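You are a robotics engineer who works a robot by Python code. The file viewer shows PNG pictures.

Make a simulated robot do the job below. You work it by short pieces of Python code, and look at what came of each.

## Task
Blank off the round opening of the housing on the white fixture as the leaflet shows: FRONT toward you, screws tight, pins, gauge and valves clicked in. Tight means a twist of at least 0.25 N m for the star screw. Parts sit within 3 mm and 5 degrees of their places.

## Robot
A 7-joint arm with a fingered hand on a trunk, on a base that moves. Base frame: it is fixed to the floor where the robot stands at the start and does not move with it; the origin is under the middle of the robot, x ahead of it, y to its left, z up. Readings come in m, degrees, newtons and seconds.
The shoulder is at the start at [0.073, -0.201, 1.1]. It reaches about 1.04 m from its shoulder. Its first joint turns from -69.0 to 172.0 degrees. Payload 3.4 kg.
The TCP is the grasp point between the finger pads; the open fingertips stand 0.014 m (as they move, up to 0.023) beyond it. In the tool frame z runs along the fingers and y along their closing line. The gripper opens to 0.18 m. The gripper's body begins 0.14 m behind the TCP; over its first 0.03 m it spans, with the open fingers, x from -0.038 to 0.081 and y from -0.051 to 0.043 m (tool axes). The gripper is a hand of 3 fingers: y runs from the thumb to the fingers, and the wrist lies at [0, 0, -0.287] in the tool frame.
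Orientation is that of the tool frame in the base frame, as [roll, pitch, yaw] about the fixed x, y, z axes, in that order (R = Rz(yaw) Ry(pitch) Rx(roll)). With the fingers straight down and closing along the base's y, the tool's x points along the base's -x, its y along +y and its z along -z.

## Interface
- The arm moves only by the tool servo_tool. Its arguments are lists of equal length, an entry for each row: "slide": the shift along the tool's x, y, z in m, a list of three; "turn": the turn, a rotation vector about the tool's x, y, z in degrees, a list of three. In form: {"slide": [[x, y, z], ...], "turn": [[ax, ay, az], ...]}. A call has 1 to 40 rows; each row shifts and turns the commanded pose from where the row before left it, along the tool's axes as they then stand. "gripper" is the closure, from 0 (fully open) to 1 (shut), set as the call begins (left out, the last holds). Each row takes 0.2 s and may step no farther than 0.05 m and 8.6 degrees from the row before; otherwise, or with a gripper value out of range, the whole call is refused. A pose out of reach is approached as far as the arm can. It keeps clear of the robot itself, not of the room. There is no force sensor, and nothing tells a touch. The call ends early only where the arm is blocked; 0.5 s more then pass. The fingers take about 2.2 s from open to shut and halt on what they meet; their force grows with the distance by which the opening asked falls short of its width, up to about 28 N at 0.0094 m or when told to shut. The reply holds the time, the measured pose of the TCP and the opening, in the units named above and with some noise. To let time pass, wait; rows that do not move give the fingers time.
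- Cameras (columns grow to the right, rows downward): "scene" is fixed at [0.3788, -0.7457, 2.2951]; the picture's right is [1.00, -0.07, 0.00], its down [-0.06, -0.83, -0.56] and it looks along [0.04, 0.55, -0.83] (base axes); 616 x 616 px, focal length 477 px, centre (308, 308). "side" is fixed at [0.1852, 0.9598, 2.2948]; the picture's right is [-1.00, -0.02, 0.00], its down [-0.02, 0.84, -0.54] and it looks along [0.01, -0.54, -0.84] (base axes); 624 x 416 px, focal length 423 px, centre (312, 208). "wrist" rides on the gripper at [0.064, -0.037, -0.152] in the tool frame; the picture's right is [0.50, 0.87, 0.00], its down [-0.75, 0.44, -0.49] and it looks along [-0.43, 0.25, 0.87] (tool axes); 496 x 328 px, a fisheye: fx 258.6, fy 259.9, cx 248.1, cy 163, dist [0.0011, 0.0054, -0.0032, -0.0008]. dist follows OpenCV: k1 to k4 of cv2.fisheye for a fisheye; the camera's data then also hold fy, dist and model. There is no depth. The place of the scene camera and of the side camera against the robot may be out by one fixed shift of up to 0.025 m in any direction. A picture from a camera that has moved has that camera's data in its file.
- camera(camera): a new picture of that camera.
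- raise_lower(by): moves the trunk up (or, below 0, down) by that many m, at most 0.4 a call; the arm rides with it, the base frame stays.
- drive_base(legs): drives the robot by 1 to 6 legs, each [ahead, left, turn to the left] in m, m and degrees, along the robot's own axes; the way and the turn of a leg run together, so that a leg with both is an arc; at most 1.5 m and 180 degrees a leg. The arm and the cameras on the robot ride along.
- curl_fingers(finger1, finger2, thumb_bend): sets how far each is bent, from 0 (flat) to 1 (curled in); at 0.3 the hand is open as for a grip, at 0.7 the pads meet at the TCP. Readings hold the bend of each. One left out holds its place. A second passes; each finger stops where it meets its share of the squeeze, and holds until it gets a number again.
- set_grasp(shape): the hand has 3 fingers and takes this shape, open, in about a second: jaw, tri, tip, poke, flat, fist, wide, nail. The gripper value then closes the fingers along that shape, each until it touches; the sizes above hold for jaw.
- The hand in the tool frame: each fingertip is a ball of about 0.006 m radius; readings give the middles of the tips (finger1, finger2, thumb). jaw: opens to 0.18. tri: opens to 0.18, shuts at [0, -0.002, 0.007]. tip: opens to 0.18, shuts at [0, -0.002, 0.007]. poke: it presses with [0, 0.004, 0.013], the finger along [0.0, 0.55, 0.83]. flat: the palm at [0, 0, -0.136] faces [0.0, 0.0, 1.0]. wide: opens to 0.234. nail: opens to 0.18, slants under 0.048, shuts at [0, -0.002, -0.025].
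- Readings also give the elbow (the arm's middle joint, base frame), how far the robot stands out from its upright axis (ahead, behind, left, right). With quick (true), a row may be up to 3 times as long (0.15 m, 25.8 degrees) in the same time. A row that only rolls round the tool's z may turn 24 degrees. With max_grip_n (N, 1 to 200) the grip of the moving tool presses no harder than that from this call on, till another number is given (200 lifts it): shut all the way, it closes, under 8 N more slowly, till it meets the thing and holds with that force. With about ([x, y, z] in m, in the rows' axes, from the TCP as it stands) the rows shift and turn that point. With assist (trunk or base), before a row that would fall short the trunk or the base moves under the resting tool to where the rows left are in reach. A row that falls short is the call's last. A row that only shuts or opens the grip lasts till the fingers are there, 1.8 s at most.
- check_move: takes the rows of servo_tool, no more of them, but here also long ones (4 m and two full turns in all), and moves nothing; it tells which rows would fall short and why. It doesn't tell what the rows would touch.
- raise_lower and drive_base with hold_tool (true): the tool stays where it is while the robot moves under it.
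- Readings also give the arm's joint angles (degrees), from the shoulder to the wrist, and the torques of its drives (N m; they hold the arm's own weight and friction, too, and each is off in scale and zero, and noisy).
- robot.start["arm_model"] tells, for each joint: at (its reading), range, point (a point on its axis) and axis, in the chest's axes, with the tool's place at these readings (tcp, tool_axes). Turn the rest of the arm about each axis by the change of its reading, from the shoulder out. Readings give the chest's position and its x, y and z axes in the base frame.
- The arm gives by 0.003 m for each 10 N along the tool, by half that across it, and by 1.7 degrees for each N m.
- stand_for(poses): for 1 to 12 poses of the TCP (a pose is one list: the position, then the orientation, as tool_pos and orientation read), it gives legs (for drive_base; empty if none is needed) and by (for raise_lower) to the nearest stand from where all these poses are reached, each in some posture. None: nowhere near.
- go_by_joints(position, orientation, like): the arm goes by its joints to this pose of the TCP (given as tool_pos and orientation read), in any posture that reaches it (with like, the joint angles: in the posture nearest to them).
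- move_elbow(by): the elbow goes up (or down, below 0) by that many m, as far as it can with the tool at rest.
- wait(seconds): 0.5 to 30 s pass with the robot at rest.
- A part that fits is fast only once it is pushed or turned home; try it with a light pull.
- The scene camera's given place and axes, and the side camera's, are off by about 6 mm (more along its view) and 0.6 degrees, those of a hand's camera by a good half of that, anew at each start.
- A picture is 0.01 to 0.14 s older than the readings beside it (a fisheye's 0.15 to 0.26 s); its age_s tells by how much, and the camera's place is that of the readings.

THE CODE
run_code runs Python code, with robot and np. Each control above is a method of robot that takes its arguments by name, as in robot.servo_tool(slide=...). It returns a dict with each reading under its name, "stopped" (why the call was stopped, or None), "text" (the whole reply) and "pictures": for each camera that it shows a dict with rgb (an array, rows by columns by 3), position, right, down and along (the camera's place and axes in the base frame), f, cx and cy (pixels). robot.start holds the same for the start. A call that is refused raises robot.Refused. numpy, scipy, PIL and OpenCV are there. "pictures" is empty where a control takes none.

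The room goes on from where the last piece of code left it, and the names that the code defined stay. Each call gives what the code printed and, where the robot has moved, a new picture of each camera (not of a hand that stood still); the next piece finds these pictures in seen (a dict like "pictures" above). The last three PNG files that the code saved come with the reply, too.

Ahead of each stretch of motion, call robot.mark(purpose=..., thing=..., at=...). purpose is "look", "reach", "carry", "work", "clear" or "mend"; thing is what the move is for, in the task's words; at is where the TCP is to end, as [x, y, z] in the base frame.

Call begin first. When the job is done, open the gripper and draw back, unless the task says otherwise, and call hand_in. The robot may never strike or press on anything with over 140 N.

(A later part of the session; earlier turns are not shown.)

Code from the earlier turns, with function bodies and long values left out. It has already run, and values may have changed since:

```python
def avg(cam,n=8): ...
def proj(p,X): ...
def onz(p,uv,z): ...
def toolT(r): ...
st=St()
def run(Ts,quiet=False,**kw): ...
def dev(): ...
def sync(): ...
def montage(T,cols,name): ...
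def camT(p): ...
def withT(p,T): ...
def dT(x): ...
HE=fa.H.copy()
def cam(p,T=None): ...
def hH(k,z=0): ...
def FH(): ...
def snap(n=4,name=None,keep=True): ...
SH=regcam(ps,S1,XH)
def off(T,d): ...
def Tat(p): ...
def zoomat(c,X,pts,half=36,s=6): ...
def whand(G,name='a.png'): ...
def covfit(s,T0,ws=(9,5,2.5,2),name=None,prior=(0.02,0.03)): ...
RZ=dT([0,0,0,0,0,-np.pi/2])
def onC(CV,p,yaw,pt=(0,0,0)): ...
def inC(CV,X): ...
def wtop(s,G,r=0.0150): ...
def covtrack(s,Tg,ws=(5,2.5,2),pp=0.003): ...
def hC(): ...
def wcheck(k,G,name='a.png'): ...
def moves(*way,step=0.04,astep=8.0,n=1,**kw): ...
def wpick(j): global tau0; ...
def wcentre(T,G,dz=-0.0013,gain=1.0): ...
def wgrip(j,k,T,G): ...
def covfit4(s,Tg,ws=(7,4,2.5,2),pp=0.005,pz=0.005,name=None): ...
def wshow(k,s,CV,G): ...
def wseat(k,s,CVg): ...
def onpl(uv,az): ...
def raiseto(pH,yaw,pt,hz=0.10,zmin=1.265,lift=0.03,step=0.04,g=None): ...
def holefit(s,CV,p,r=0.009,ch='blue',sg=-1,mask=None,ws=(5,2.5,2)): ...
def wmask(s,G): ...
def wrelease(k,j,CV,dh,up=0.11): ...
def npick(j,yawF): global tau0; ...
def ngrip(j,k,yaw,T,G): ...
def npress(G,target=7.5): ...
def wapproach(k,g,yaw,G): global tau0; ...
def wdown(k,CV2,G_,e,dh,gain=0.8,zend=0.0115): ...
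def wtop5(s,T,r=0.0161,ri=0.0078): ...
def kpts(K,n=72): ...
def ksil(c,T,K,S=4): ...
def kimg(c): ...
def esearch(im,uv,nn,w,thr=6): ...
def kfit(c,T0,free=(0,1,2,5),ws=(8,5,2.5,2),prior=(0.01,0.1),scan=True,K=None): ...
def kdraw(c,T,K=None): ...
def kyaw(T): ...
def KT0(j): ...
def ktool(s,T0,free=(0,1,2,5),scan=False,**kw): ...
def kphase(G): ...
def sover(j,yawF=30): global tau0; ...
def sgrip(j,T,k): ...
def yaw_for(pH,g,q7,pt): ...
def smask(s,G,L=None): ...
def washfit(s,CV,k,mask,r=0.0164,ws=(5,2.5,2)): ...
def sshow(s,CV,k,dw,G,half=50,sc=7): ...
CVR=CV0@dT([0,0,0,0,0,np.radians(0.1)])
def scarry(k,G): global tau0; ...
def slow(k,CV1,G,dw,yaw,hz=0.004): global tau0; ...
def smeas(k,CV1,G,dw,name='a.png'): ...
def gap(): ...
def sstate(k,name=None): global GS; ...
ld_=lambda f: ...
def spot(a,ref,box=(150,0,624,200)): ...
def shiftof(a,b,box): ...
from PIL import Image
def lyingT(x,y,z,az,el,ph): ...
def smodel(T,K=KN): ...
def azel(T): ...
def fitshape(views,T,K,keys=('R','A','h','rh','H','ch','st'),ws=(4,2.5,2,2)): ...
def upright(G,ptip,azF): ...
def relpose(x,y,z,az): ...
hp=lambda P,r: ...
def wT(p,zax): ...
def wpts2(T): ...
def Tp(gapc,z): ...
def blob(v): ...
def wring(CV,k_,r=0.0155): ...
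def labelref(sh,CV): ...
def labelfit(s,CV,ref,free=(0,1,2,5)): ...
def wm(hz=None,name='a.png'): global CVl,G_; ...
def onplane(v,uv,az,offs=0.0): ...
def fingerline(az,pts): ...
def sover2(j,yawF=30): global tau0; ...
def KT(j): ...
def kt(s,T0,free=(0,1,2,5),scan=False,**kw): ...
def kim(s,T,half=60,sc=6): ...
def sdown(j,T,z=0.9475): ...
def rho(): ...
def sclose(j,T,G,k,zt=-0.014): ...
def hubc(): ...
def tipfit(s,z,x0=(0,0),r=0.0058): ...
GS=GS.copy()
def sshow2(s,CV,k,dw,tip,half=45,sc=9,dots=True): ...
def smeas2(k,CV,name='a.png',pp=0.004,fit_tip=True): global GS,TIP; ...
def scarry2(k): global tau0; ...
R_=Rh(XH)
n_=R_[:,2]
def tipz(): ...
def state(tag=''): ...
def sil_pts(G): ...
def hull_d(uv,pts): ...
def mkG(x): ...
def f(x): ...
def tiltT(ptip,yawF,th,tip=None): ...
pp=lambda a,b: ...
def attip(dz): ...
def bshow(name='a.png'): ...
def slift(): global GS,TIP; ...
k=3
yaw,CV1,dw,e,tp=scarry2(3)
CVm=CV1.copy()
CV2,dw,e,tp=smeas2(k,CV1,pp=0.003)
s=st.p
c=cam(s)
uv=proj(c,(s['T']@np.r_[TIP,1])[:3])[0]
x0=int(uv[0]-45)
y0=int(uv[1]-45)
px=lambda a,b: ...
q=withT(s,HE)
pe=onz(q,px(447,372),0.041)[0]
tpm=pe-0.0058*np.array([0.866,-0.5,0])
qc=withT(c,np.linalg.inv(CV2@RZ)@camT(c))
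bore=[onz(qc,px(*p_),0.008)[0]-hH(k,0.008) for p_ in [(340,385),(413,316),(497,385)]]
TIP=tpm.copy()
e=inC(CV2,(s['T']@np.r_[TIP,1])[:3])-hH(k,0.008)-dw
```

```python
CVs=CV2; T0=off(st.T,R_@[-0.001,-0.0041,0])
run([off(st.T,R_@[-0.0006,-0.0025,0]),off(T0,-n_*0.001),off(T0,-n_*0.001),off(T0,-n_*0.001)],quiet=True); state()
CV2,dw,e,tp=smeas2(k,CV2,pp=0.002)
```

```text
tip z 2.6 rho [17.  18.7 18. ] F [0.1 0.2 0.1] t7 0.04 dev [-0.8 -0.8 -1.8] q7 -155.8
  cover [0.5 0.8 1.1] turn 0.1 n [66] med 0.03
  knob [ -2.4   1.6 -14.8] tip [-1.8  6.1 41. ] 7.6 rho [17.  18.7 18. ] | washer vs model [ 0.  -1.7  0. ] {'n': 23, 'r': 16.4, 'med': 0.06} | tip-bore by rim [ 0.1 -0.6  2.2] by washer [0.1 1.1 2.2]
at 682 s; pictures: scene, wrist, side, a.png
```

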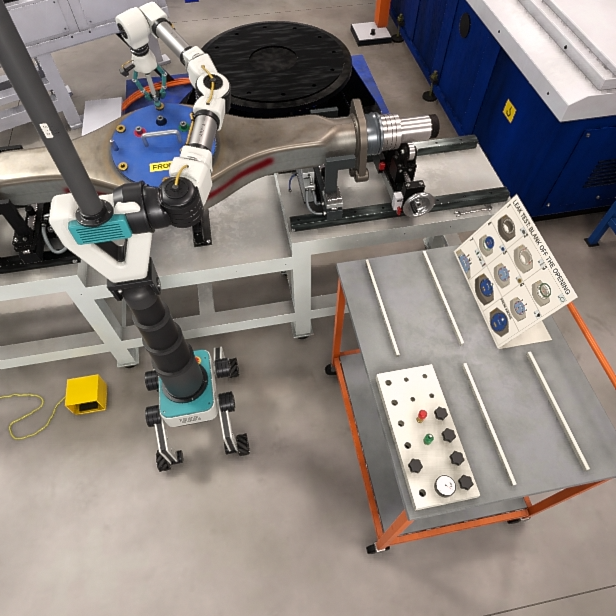

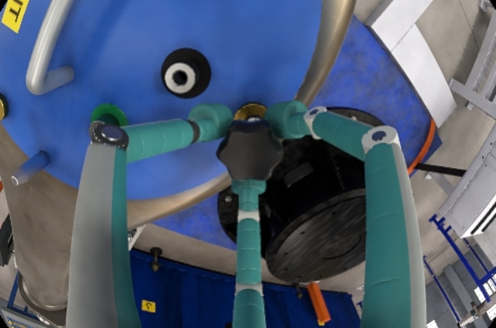

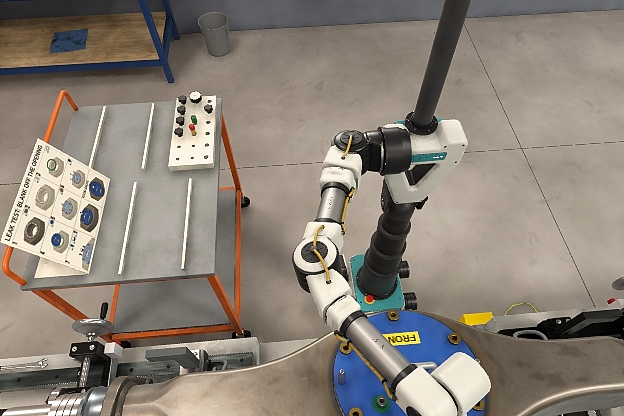

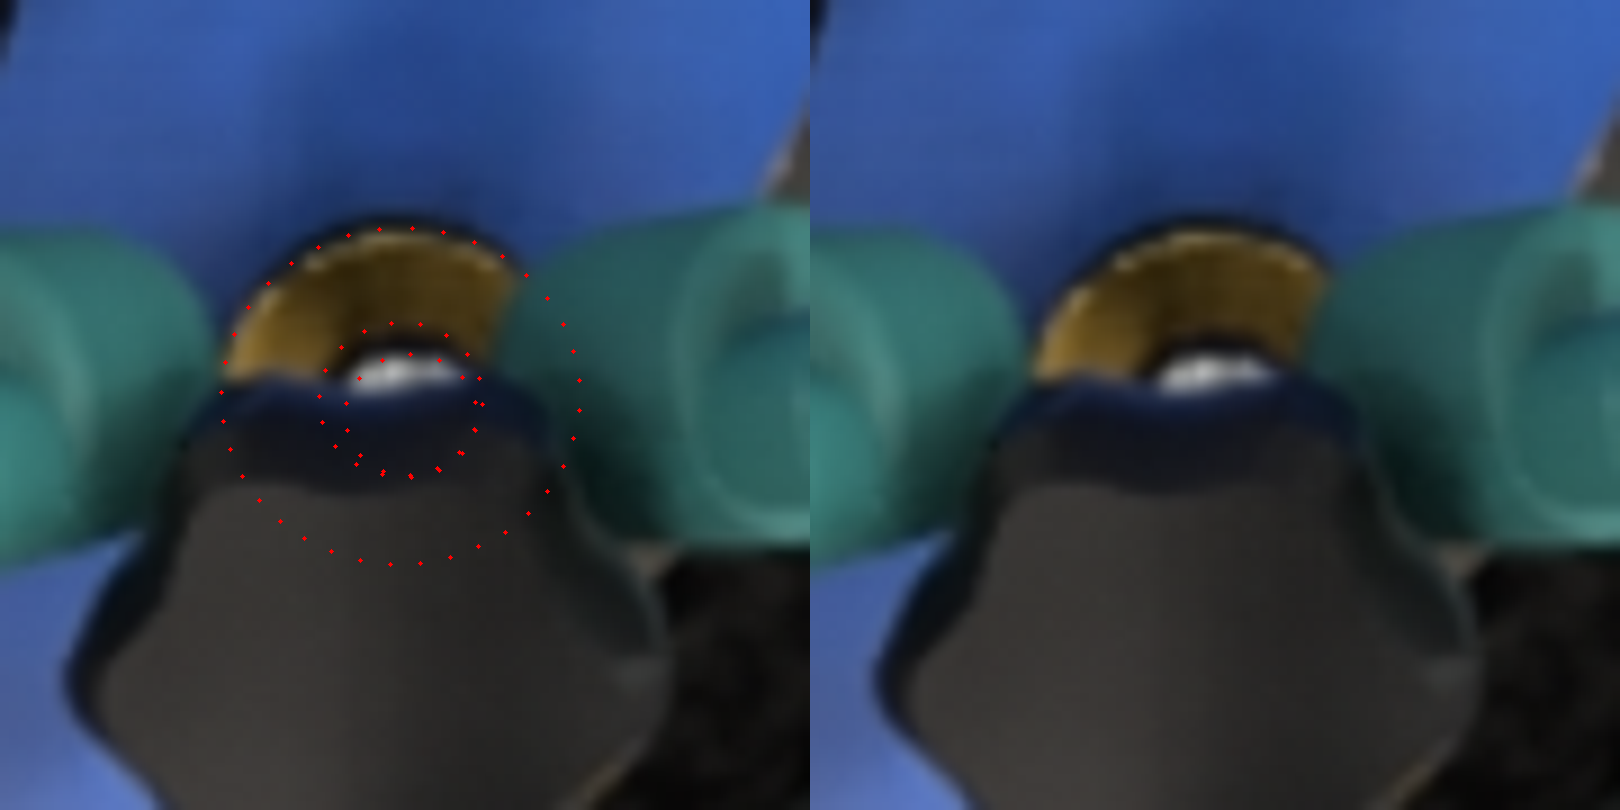

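```python
def kcheck(tag='',store=None):
    s=snap(2,'k '+tag); T,G=kt(s,s['T']@GS); print('   knob',np.round(G[:3,3]*1000,1),round(kphase(G),1),kfit.info,'w',st.r['grip_width'])
    I=np.clip((s['rgb']/255.)**0.7*255,0,255).astype(np.uint8); im=np.array(Image.fromarray(I[85:205,190:310]).resize((480,480),Image.BICUBIC))
    if store is not None: store.append(im)
    return G
ims=[]; CVs=CV2; G0=kcheck('',ims)
T0=off(st.T,R_@[0,-0.0005,0])
run([off(T0,-n_*z) for z in (0.002,0.004,0.006,0.006)],quiet=True); state(); G=kcheck('in',ims)
if rho().min()>14 and abs(G[2,3]-G0[2,3])<0.0025:
    T0=st.T.copy(); run([off(T0,R_@np.array([0.0003,0.0012,0])*f_-n_*0.004*f_) for f_ in (0.5,1,1)],quiet=True); state(); G=kcheck('in',ims)
montage(ims,3,'a.png')
```

```text
knob [ -2.5   1.6 -14.6] 1.3 {'n': 74, 'good': 53, 'med': 0.24} w 0.0249
 tip z -3.8 rho [17.  18.7 18. ] F [ 0.1 -0.   0.4] t7 0.0 dev [0.7 0.8 0.3] q7 -155.9
   knob [ -2.4   1.6 -14.6] 1.4 {'n': 76, 'good': 57, 'med': 0.24} w 0.0249
 tip z -7.8 rho [17.  17.3 17. ] F [ 0.2  0.6 -0.8] t7 0.08 dev [ 0.2 -0.  -0.4] q7 -156.1
   knob [ -1.9   1.6 -13.6] 0.8 {'n': 52, 'good': 44, 'med': 0.18} w 0.0224
at 684 s; pictures: scene, wrist, side, a.png
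```

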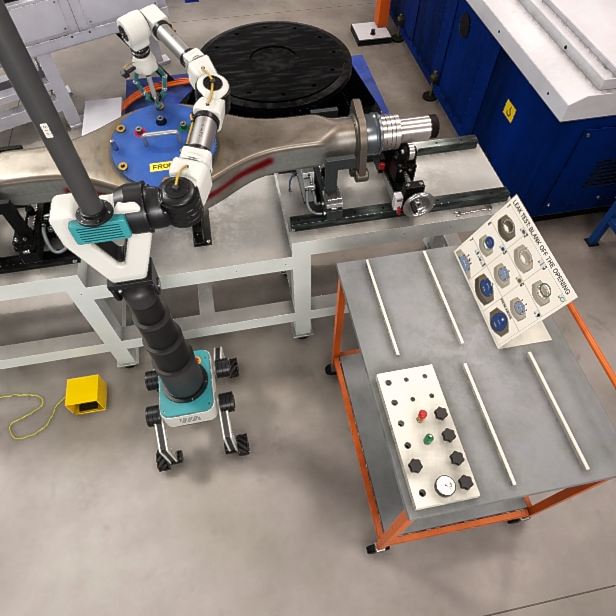

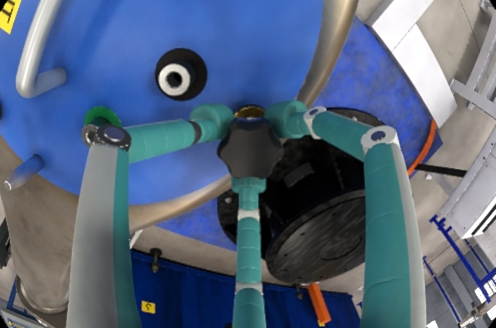

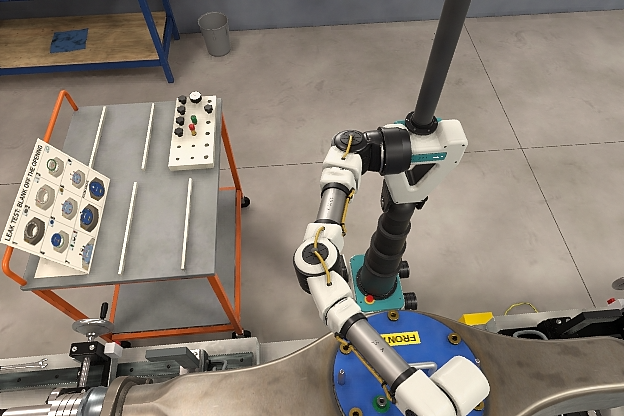

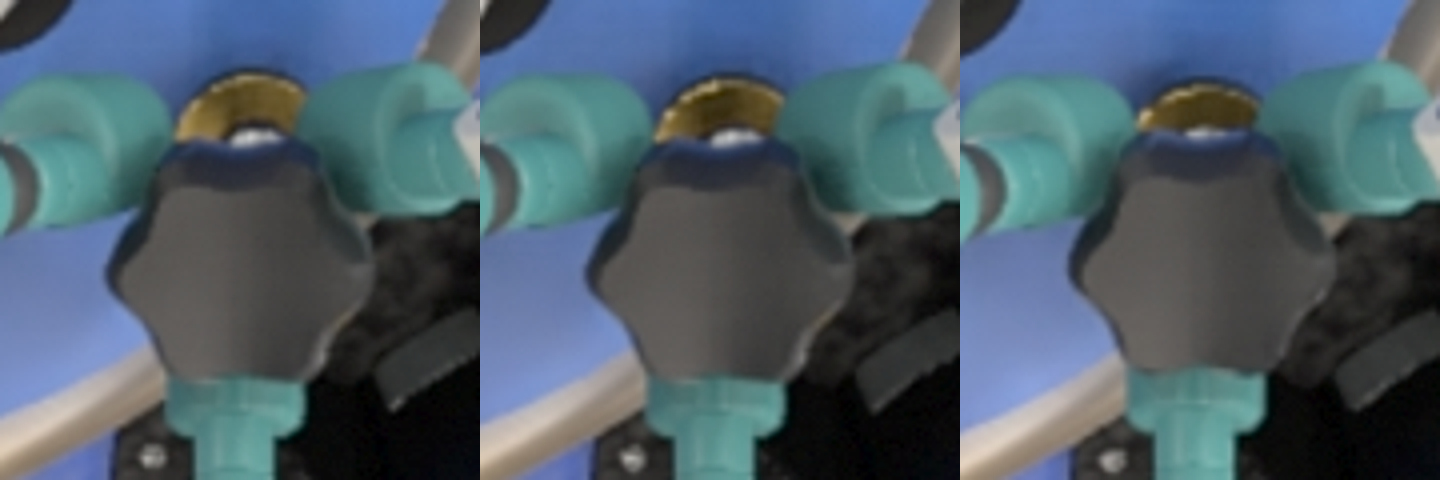

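```python
dw=np.array([-0.0002,-0.0017,0])
def kpos(G): return (inC(CVs,(st.T@G)[:3,3])-hH(k,0.008)-dw)*1000
print('knob vs bore',kpos(G).round(1)); d=-kpos(G)/1000; d[2]=0; ims=[]
T0=st.T.copy(); run([off(T0,R_@d*f_-n_*0.006*f_) for f_ in (0.35,0.7,1,1)],quiet=True); state(); G=kcheck('in',ims); print('knob vs bore',kpos(G).round(1))
for i in range(2):
    if rho().min()<14 or G[2,3]<-0.0158: break
    T0=st.T.copy(); run([off(T0,-n_*0.003*f_) for f_ in (0.5,1,1)],quiet=True); state(); G=kcheck('in',ims); print('knob vs bore',kpos(G).round(1))
montage(ims,3,'a.png')
```

```text
knob vs bore [ 1.4 -3.2 46.7]
 tip z -13.8 rho [16.6 16.4 17. ] F [ 0.3  0.3 -1.5] t7 0.04 dev [-0.6  1.1  0.4] q7 -156.7
   knob [ -2.6   2.1 -13.5] -2.1 {'n': 60, 'good': 49, 'med': 0.15} w 0.0225
knob vs bore [ 0.6  0.5 40.7]
 tip z -16.8 rho [17.4 16.4 15.9] F [ 0.5  0.5 -0.9] t7 0.09 dev [ 1.  -1.1  1.3] q7 -156.5
   knob [ -3.8   2.7 -12.4] -0.2 {'n': 58, 'good': 49, 'med': 0.17} w 0.0202
knob vs bore [ 1.7  1.3 36.5]
 tip z -19.8 rho [16.1 16.1 15.5] F [ 0.2  0.8 -1.2] t7 0.07 dev [ 0.6 -0.6 -1.9] q7 -156.5
   knob [ -3.6   2.6 -11.9] -0.2 {'n': 56, 'good': 46, 'med': 0.21} w 0.0197
knob vs bore [ 1.6  1.2 33.1]
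at 689 s; pictures: scene, wrist, side, a.png
```

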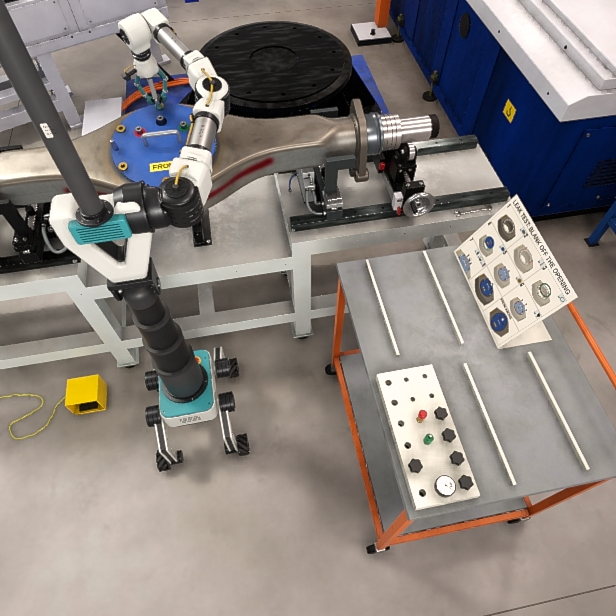

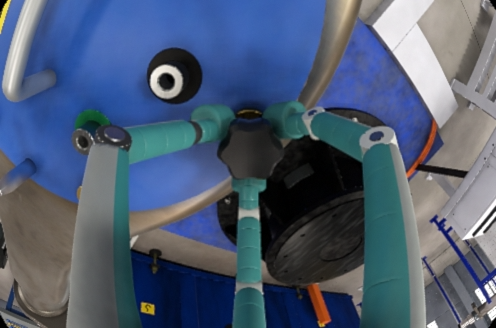

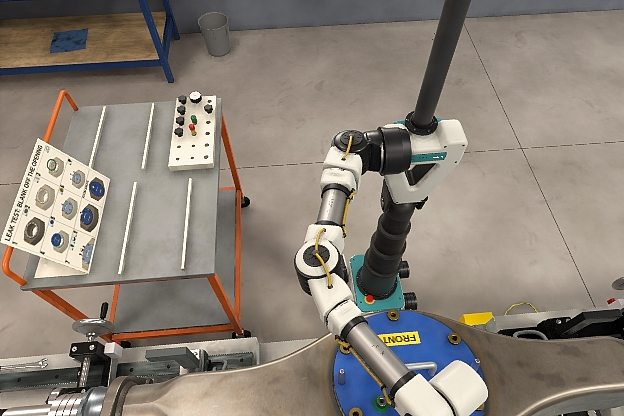

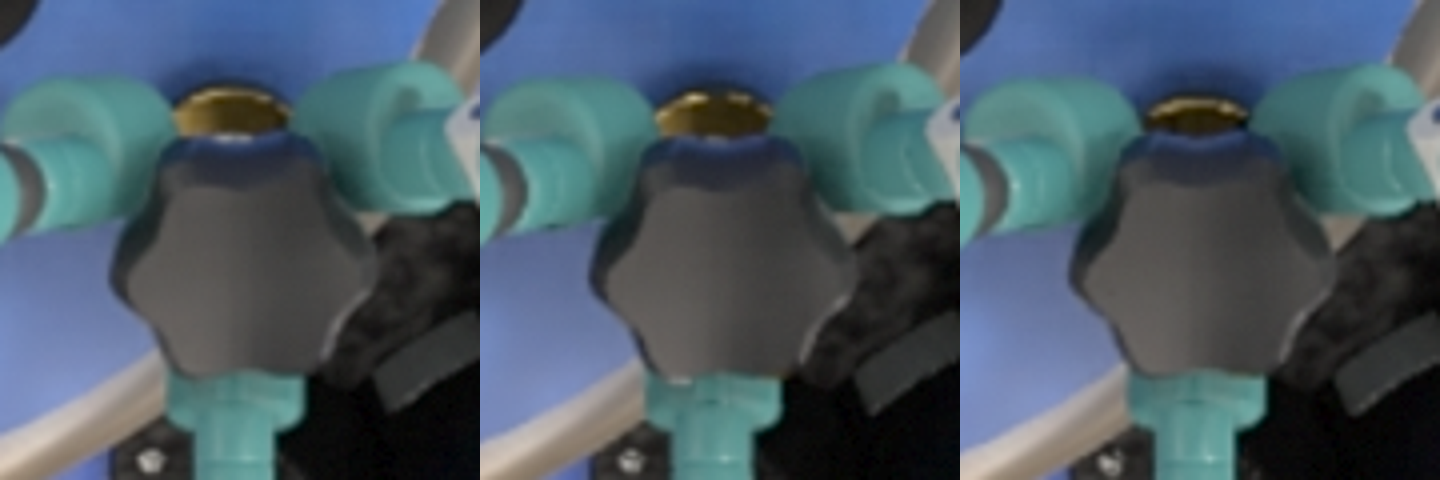

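```python
ims=[]
for i in range(2):
    T0=st.T.copy(); run([off(T0,-n_*0.0025*f_) for f_ in (0.5,1,1)],quiet=True); state(); G=kcheck('in',ims); print('knob vs bore',kpos(G).round(1))
    if rho().min()<13.5 or G[2,3]<-0.0148 or FH()[2]>3: break
s=st.p; CV3=covfit4(s,CVs,pp=0.003,pz=0.0003); print(inC(CV3,(s['T']@G)[:3,3])-hH(k,0.008)-dw)
b=avg('side',6); a=avg('scene',6); X=(CVs@RZ@np.r_[hH(k,0.025),1])[:3]; cA=withT(a,camT(SH))
ims.append(zoomat(cA,X,None,20,12)); montage(ims,3,'a.png')
```

```text
tip z -22.3 rho [16.1 16.8 16.4] F [ 0.2  0.8 -0.7] t7 0.03 dev [ 0.  -0.8 -0.4] q7 -156.6
   knob [ -4.    2.5 -12.4] -0.4 {'n': 50, 'good': 40, 'med': 0.23} w 0.0199
knob vs bore [ 1.9  1.1 31.1]
 tip z -24.8 rho [16.1 18.1 15.8] F [0.6 0.6 1.5] t7 0.05 dev [0.7 0.3 2.2] q7 -156.7
   knob [ -5.2   4.4 -13.3] -0.2 {'n': 66, 'good': 48, 'med': 0.23} w 0.0199
knob vs bore [ 2.9  3.2 29.4]
  cover [-0.4  2.  -0.2] turn 0.1 n [59] med 0.04
[0.0041 0.0041 0.0307]
at 691 s; pictures: scene, wrist, side, a.png
```

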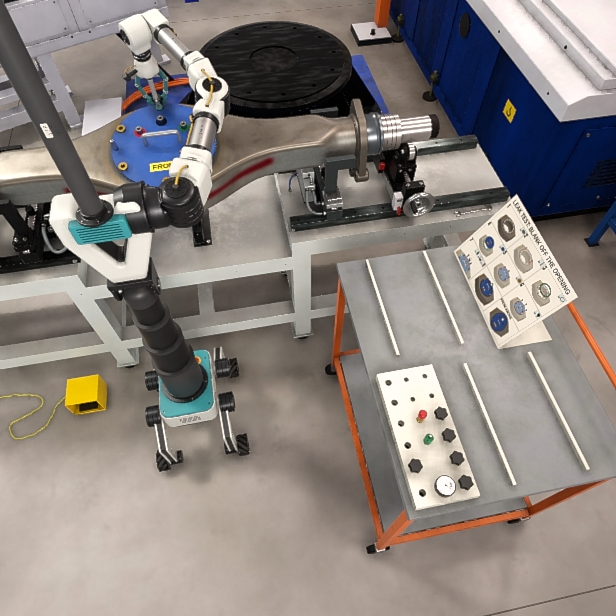

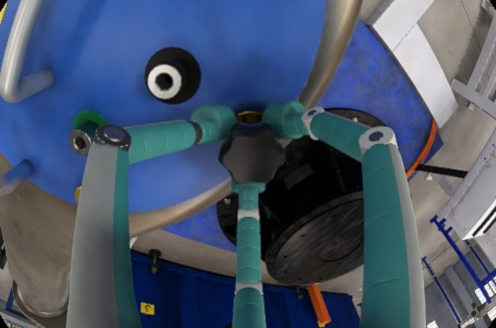

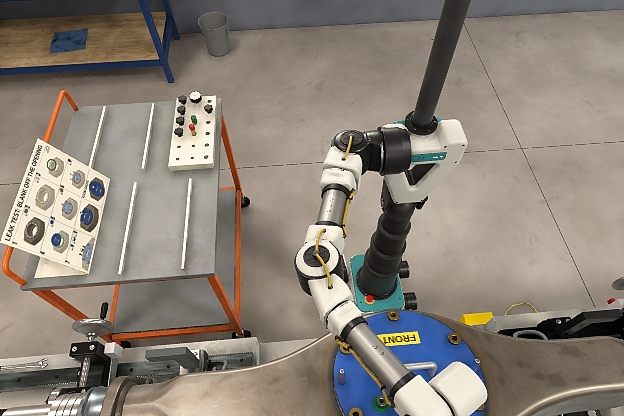

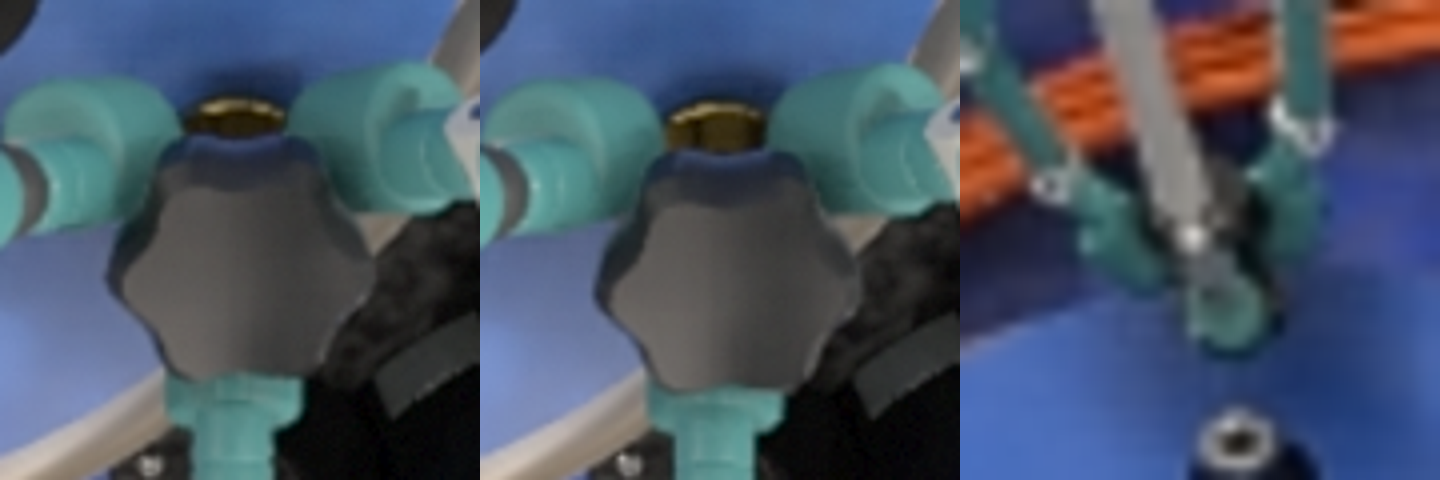

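```python
def roll(deg,step=24.,pre=0,post=1,**kw):
    n=int(np.ceil(abs(deg)/step)); tu=[[0,0,0]]*pre+[[0,0,deg/n]]*n+[[0,0,0]]*post
    r=robot.servo_tool(slide=[[0,0,0]]*len(tu),turn=tu,**kw); st.r=r; st.log.append({k_:v for k_,v in r.items() if k_!='pictures'})
    if r['stopped']: print('STOPPED',r['text']); st.T=toolT(r); sync()
    else: st.T=st.T@dT([0,0,0,0,0,np.radians(deg)])
    return r
robot.mark(purpose='work',thing='star screw, back hole',at=st.T[:3,3].round(3).tolist())
CVs=CV3; ims=[]; GS=np.diag([1.,-1,-1,1]); GS[:3,3]=[-0.001,0.002,-0.02]
roll(30,step=15,post=2); state(); G=kcheck('roll',ims)
roll(90,step=18,post=2); state(); G=kcheck('roll',ims); montage(ims,2,'a.png')
```

```text
tip z -23.5 rho [16.9 18.4 16.7] F [ 0.2  1.2 -0.3] t7 0.1 dev [-1.3  0.3 -1.4] q7 -126.8
   knob [ -1.    3.9 -20.4] -19.3 {'n': 72, 'good': 59, 'med': 0.13} w 0.02
 tip z -23.5 rho [18.6 18.3 16.9] F [0.5 1.4 0.1] t7 0.04 dev [ 0.4  0.4 -0.6] q7 -37.3
   knob [  2.9   0.8 -19.8] 12.9 {'n': 63, 'good': 52, 'med': 0.18} w 0.022
at 694 s; pictures: scene, wrist, side, a.png
```

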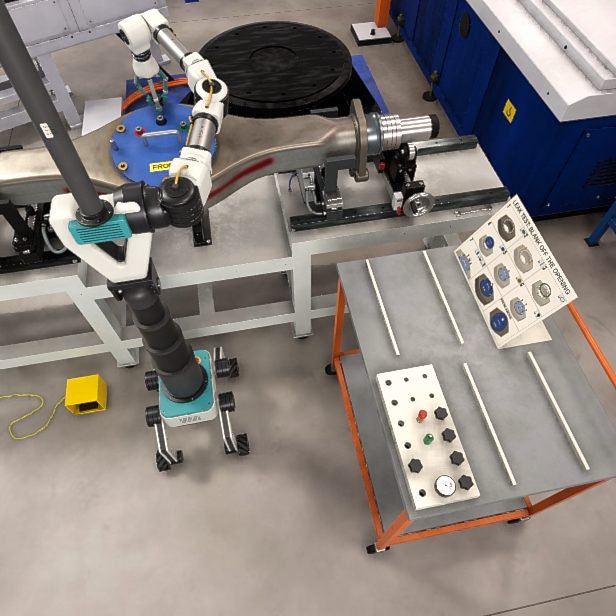

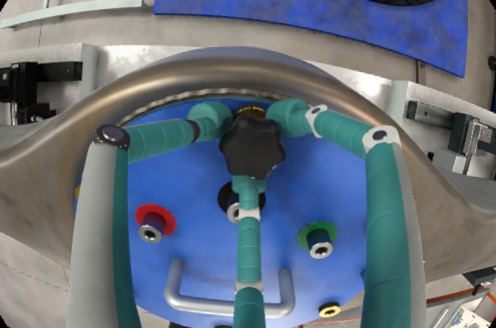

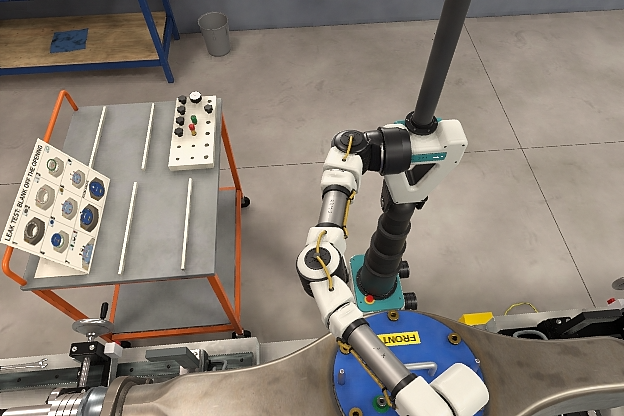

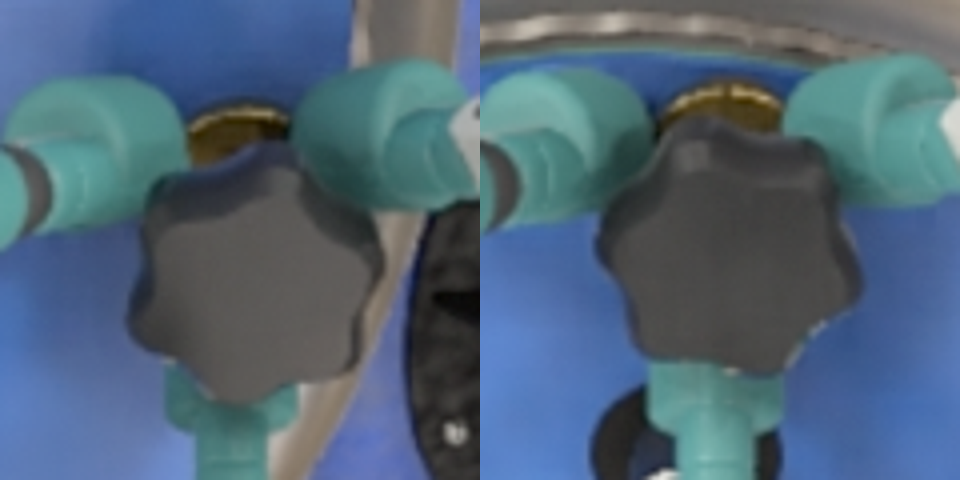

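```python
def rows(L,**kw):
    "L: (shift in flange axes, roll deg) per row"
    T=st.T.copy(); sl=[];tu=[]
    for d,a in L:
        dl=T[:3,:3].T@(R_@np.array(d,float)); sl.append(dl.tolist()); tu.append([0,0,float(a)]); T=T@Tat(dl)@dT([0,0,0,0,0,np.radians(a)])
    r=robot.servo_tool(slide=sl,turn=tu,**kw); st.r=r; st.log.append({k_:v for k_,v in r.items() if k_!='pictures'})
    if r['stopped']: print('STOPPED',r['text']); st.T=toolT(r); sync()
    else: st.T=T
    return r
Z3=np.zeros(3)
def spin(a): n=int(np.ceil(abs(a)/23.9)); return [(Z3,a/n)]*n
def knobF(G): "knob's shoulder middle from the washer's top, flange axes, mm"; return (inC(CVs,(st.T@G)[:3,3])-hH(k,0.008))*1000
print(knobF(G))
rows([(Z3,0),([0.0007,0.001,0.004],-8),([0.0008,0.0013,0.009],-8),([0,0,0.009],-8)]+spin(-83)+[(Z3,0)]*2,gripper=0.72); state()
GS=np.diag([1.,-1,-1,1]); GS[:3,3]=[0,0.001,0.002]; ims=[]; G=kcheck('open',ims); print(knobF(G)); s=st.p; T6,G6=kt(s,s['T']@G,free=(0,1,2,3,4,5)); print('tilt',np.degrees(G6[:2,2]).round(1),G6[:3,3]*1000)
montage([ims[0],np.array(Image.fromarray(kim(s,s['T']@G)).resize((480,480)))],2,'a.png')
```

```text
[ 1.1345 -0.2792 37.3021]
 tip z -1.5 rho [30.4 31.8 31.4] F [-0.2  0.5 -0.5] t7 0.0 dev [ 0.1 -0.4 -0.7] q7 -144.5
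   knob [-1.1  1.2  2.7] -0.7 {'n': 108, 'good': 74, 'med': 0.27} w 0.048
[ 1.9505  0.7469 36.7512]
tilt [ 4.9 -4.3] [-0.1732  0.5213  2.4098]
at 697 s; pictures: scene, wrist, side, a.png
```

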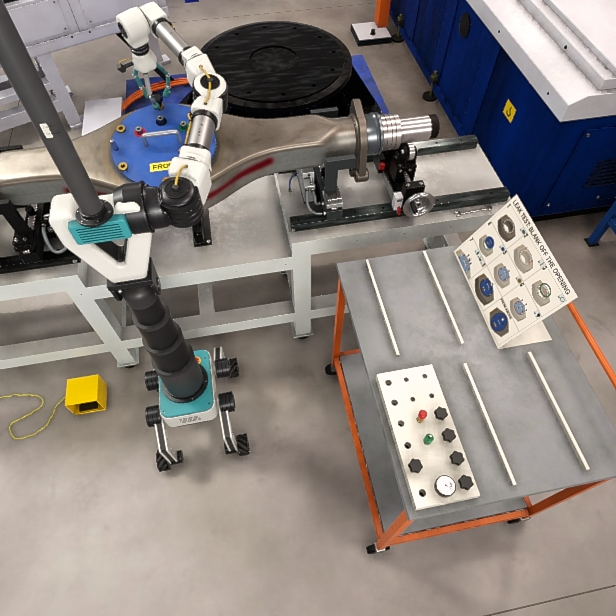

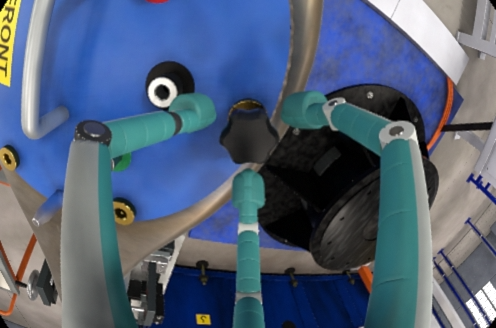

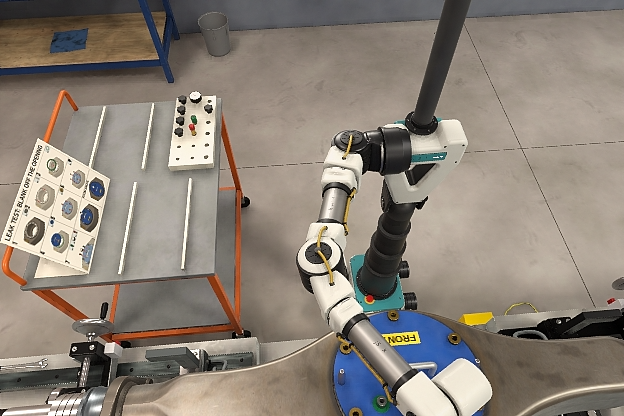

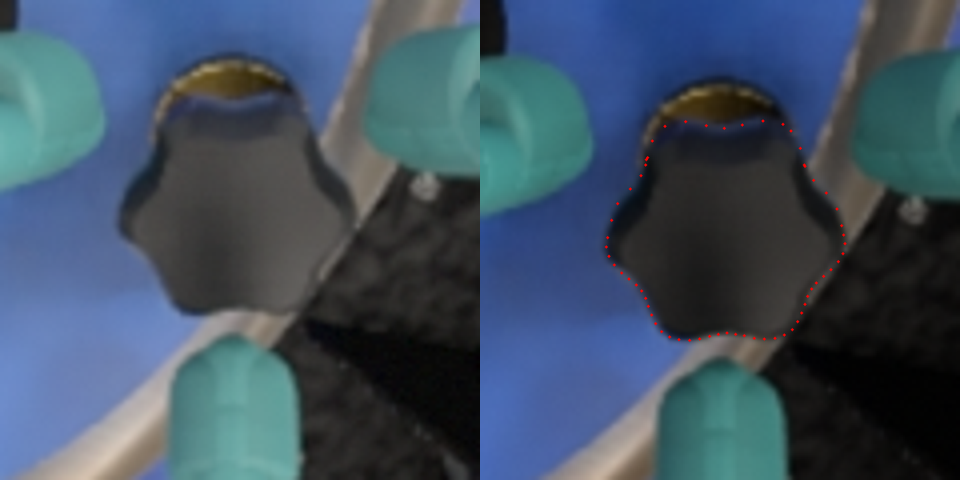

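```python
tau0=np.array(st.r['joint torques']); ims=[]
rows([(Z3,0)]*3,gripper=0.86,max_grip_n=6); state('shut'); G=kcheck('shut',ims)
if rho().min()>17:
    rows(spin(60)+[(Z3,0)]); state('60'); G=kcheck('60',ims); print(knobF(G))
montage(ims,2,'a.png')
```

```text
shut tip z -1.5 rho [17.7 18.  14.7] F [ 3.   2.4 17.7] t7 0.0 dev [ 0.2 -0.2  9.6] q7 -144.7
   knob [-3.7  2.6 17. ] 0.3 {'n': 37, 'good': 32, 'med': 0.13} w 0.0289
at 698 s; pictures: scene, wrist, side, a.png
```

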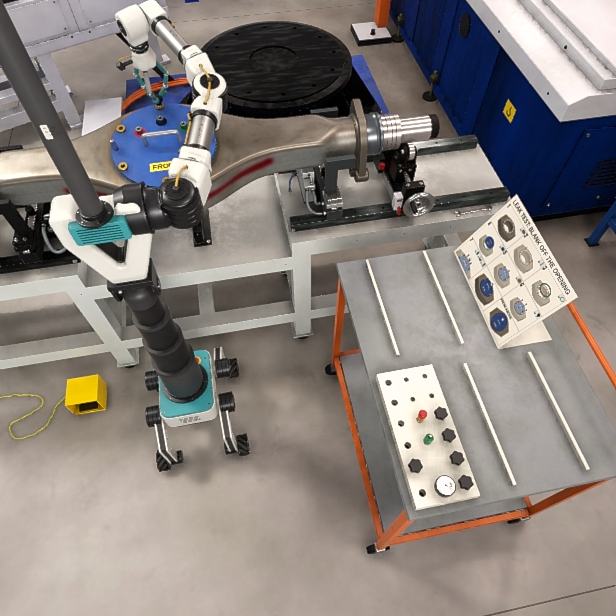

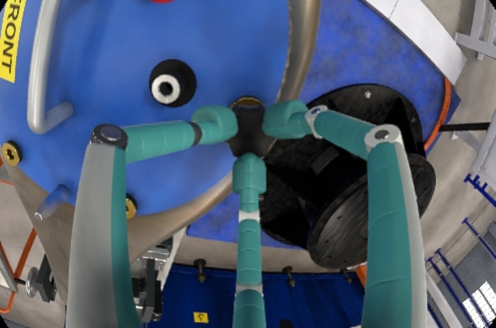

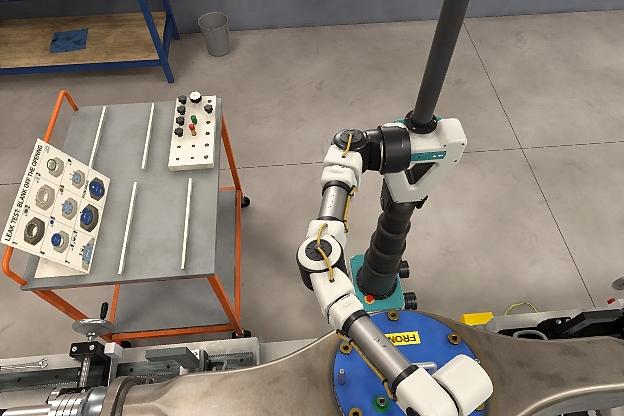

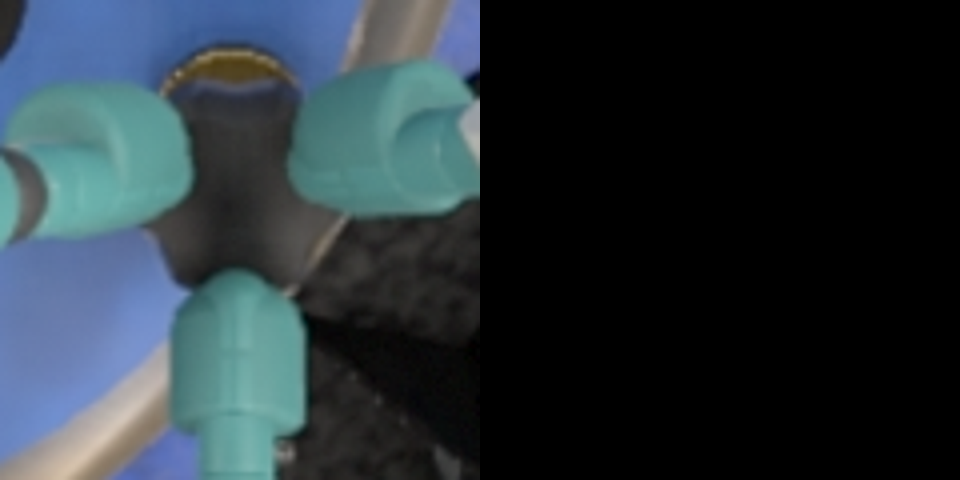

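```python
print(st.r['text']); s=snap(4,'rode up'); a=avg('scene',6); cA=withT(a,camT(SH)); X=(CVs@RZ@np.r_[hH(k,0.04),1])[:3]
I=np.clip((s['rgb']/255.)**0.6*255,0,255).astype(np.uint8)
Tk=CVs@RZ@Tat(hH(k,0.008+0.037)+[0.0015,0.0003,0]); 
montage([np.array(Image.fromarray(I[75:195,190:310]).resize((840,840),Image.BICUBIC)),zoomat(cA,X,None,20,21)],2,'a.png')
```

```text
time_s: 698.1
tool_pos: [-0.078, 0.87, 1.2654]
orientation: [167.3, -1.4, -179.2]
grip_width: 0.0289
shape: jaw
bend: [0.65, 0.65, 0.64]
fingertips: [[0.0155, 0.0085, 0.0048], [-0.0155, 0.0091, 0.0059], [0.0004, -0.0147, 0.0046]]
joint angles: [100.3, 22.7, -81.9, 51.8, -96.5, 94.2, -144.7]
joint torques: [19.61, -5.05, 3.93, 0.15, 0.46, 0.0, 0.0]
elbow: [0.161, 0.5489, 1.4566]
joints allow a turn about the tool's z of: [320.0, -20.0]
trunk travel left (down, up): [-0.496, 0.046]
robot x, y, heading: [-0.1085, 0.1294, 97.4]
stands out: [0.761, 0.284, 0.271, 0.401]
chest position: [-0.1052, 0.135, 1.3915]
chest axes: [[-0.1275, 0.9918, -0.0023], [-0.9918, -0.1274, 0.0037], [0.0034, 0.0028, 1.0]]
at 698 s; pictures: a.png
```

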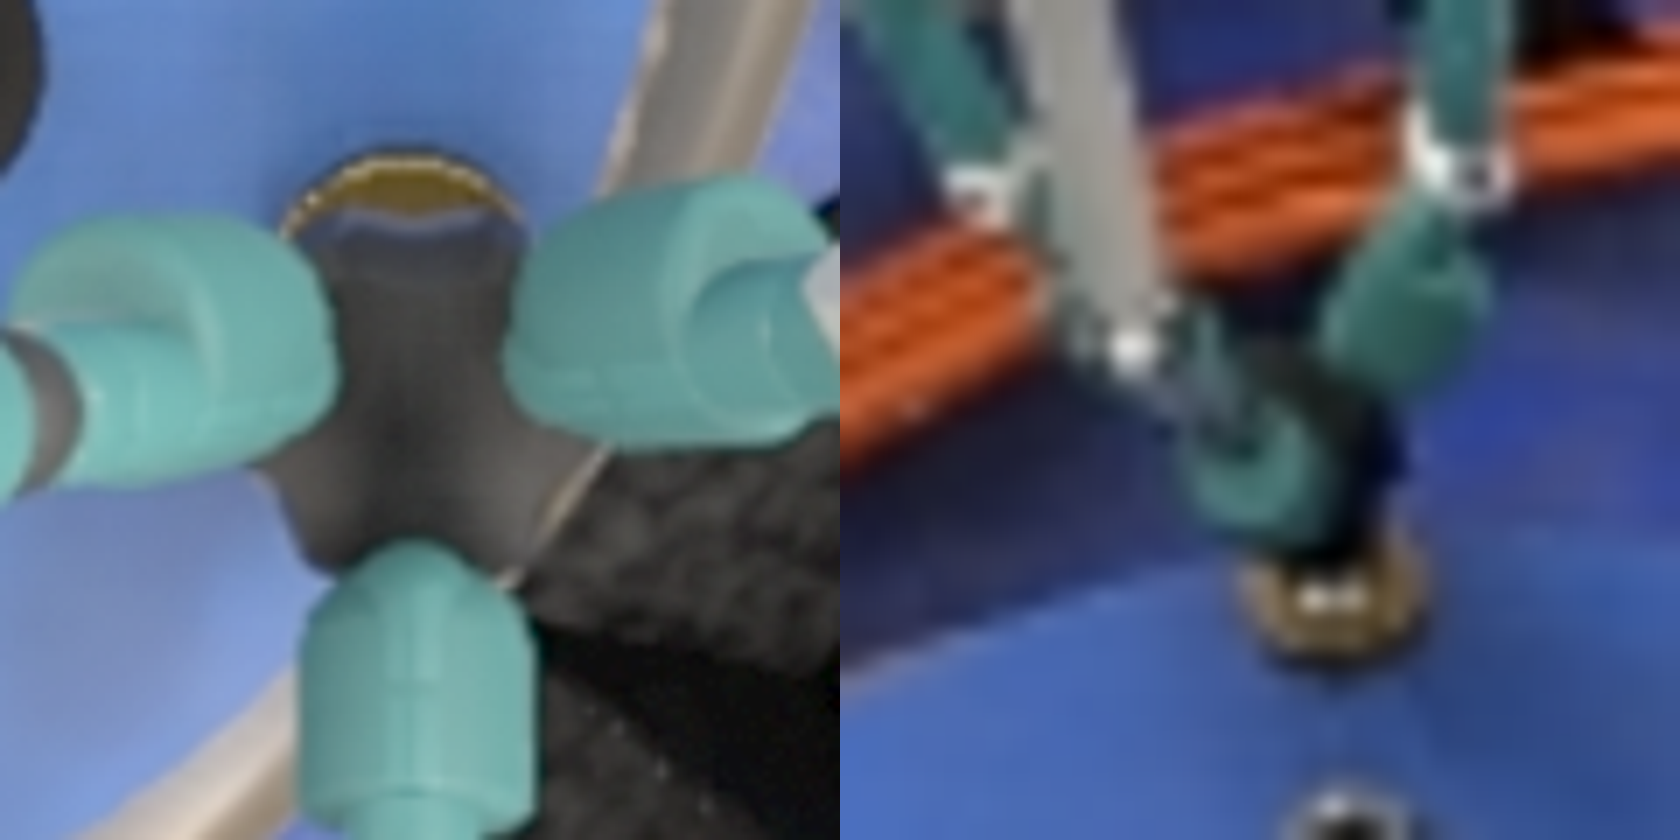

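```python
ims=[]
rows([(Z3,0),(Z3,0),([0,0,-0.002],0),([0,0,-0.0015],0),(Z3,0),(Z3,0)],gripper=0.74); state('open'); GS[:3,3]=[0,0.001,-0.001]; G=kcheck('open',ims); print(knobF(G)); tau0=np.array(st.r['joint torques'])
rows([(Z3,0)]*4,gripper=0.86,max_grip_n=2); state('shut'); print(st.r['fingertips']); G=kcheck('shut',ims); print(knobF(G))
montage(ims,2,'a.png')
```

```text
open tip z -5.0 rho [30.2 30.1 30. ] F [0.4 0.1 1.2] t7 0.08 dev [0.4 0.5 1.7] q7 -144.5
   knob [-0.8  0.6  0.3] 0.5 {'n': 85, 'good': 64, 'med': 0.24} w 0.0463
[ 1.6168  0.1905 35.6199]
shut tip z -5.0 rho [21.8 22.1 19.5] F [0.2 0.5 7.1] t7 0.01 dev [-0.4 -0.7  3.3] q7 -144.6
[[0.0187, 0.0113, 0.0072], [-0.0196, 0.0103, 0.0075], [0.0001, -0.0195, 0.0071]]
   knob [ 3.1 -1.8 -3.6] -1.7 {'n': 37, 'good': 24, 'med': 0.15} w 0.0312
[-2.5208 -1.7354 39.5482]
at 702 s; pictures: scene, wrist, side, a.png
```

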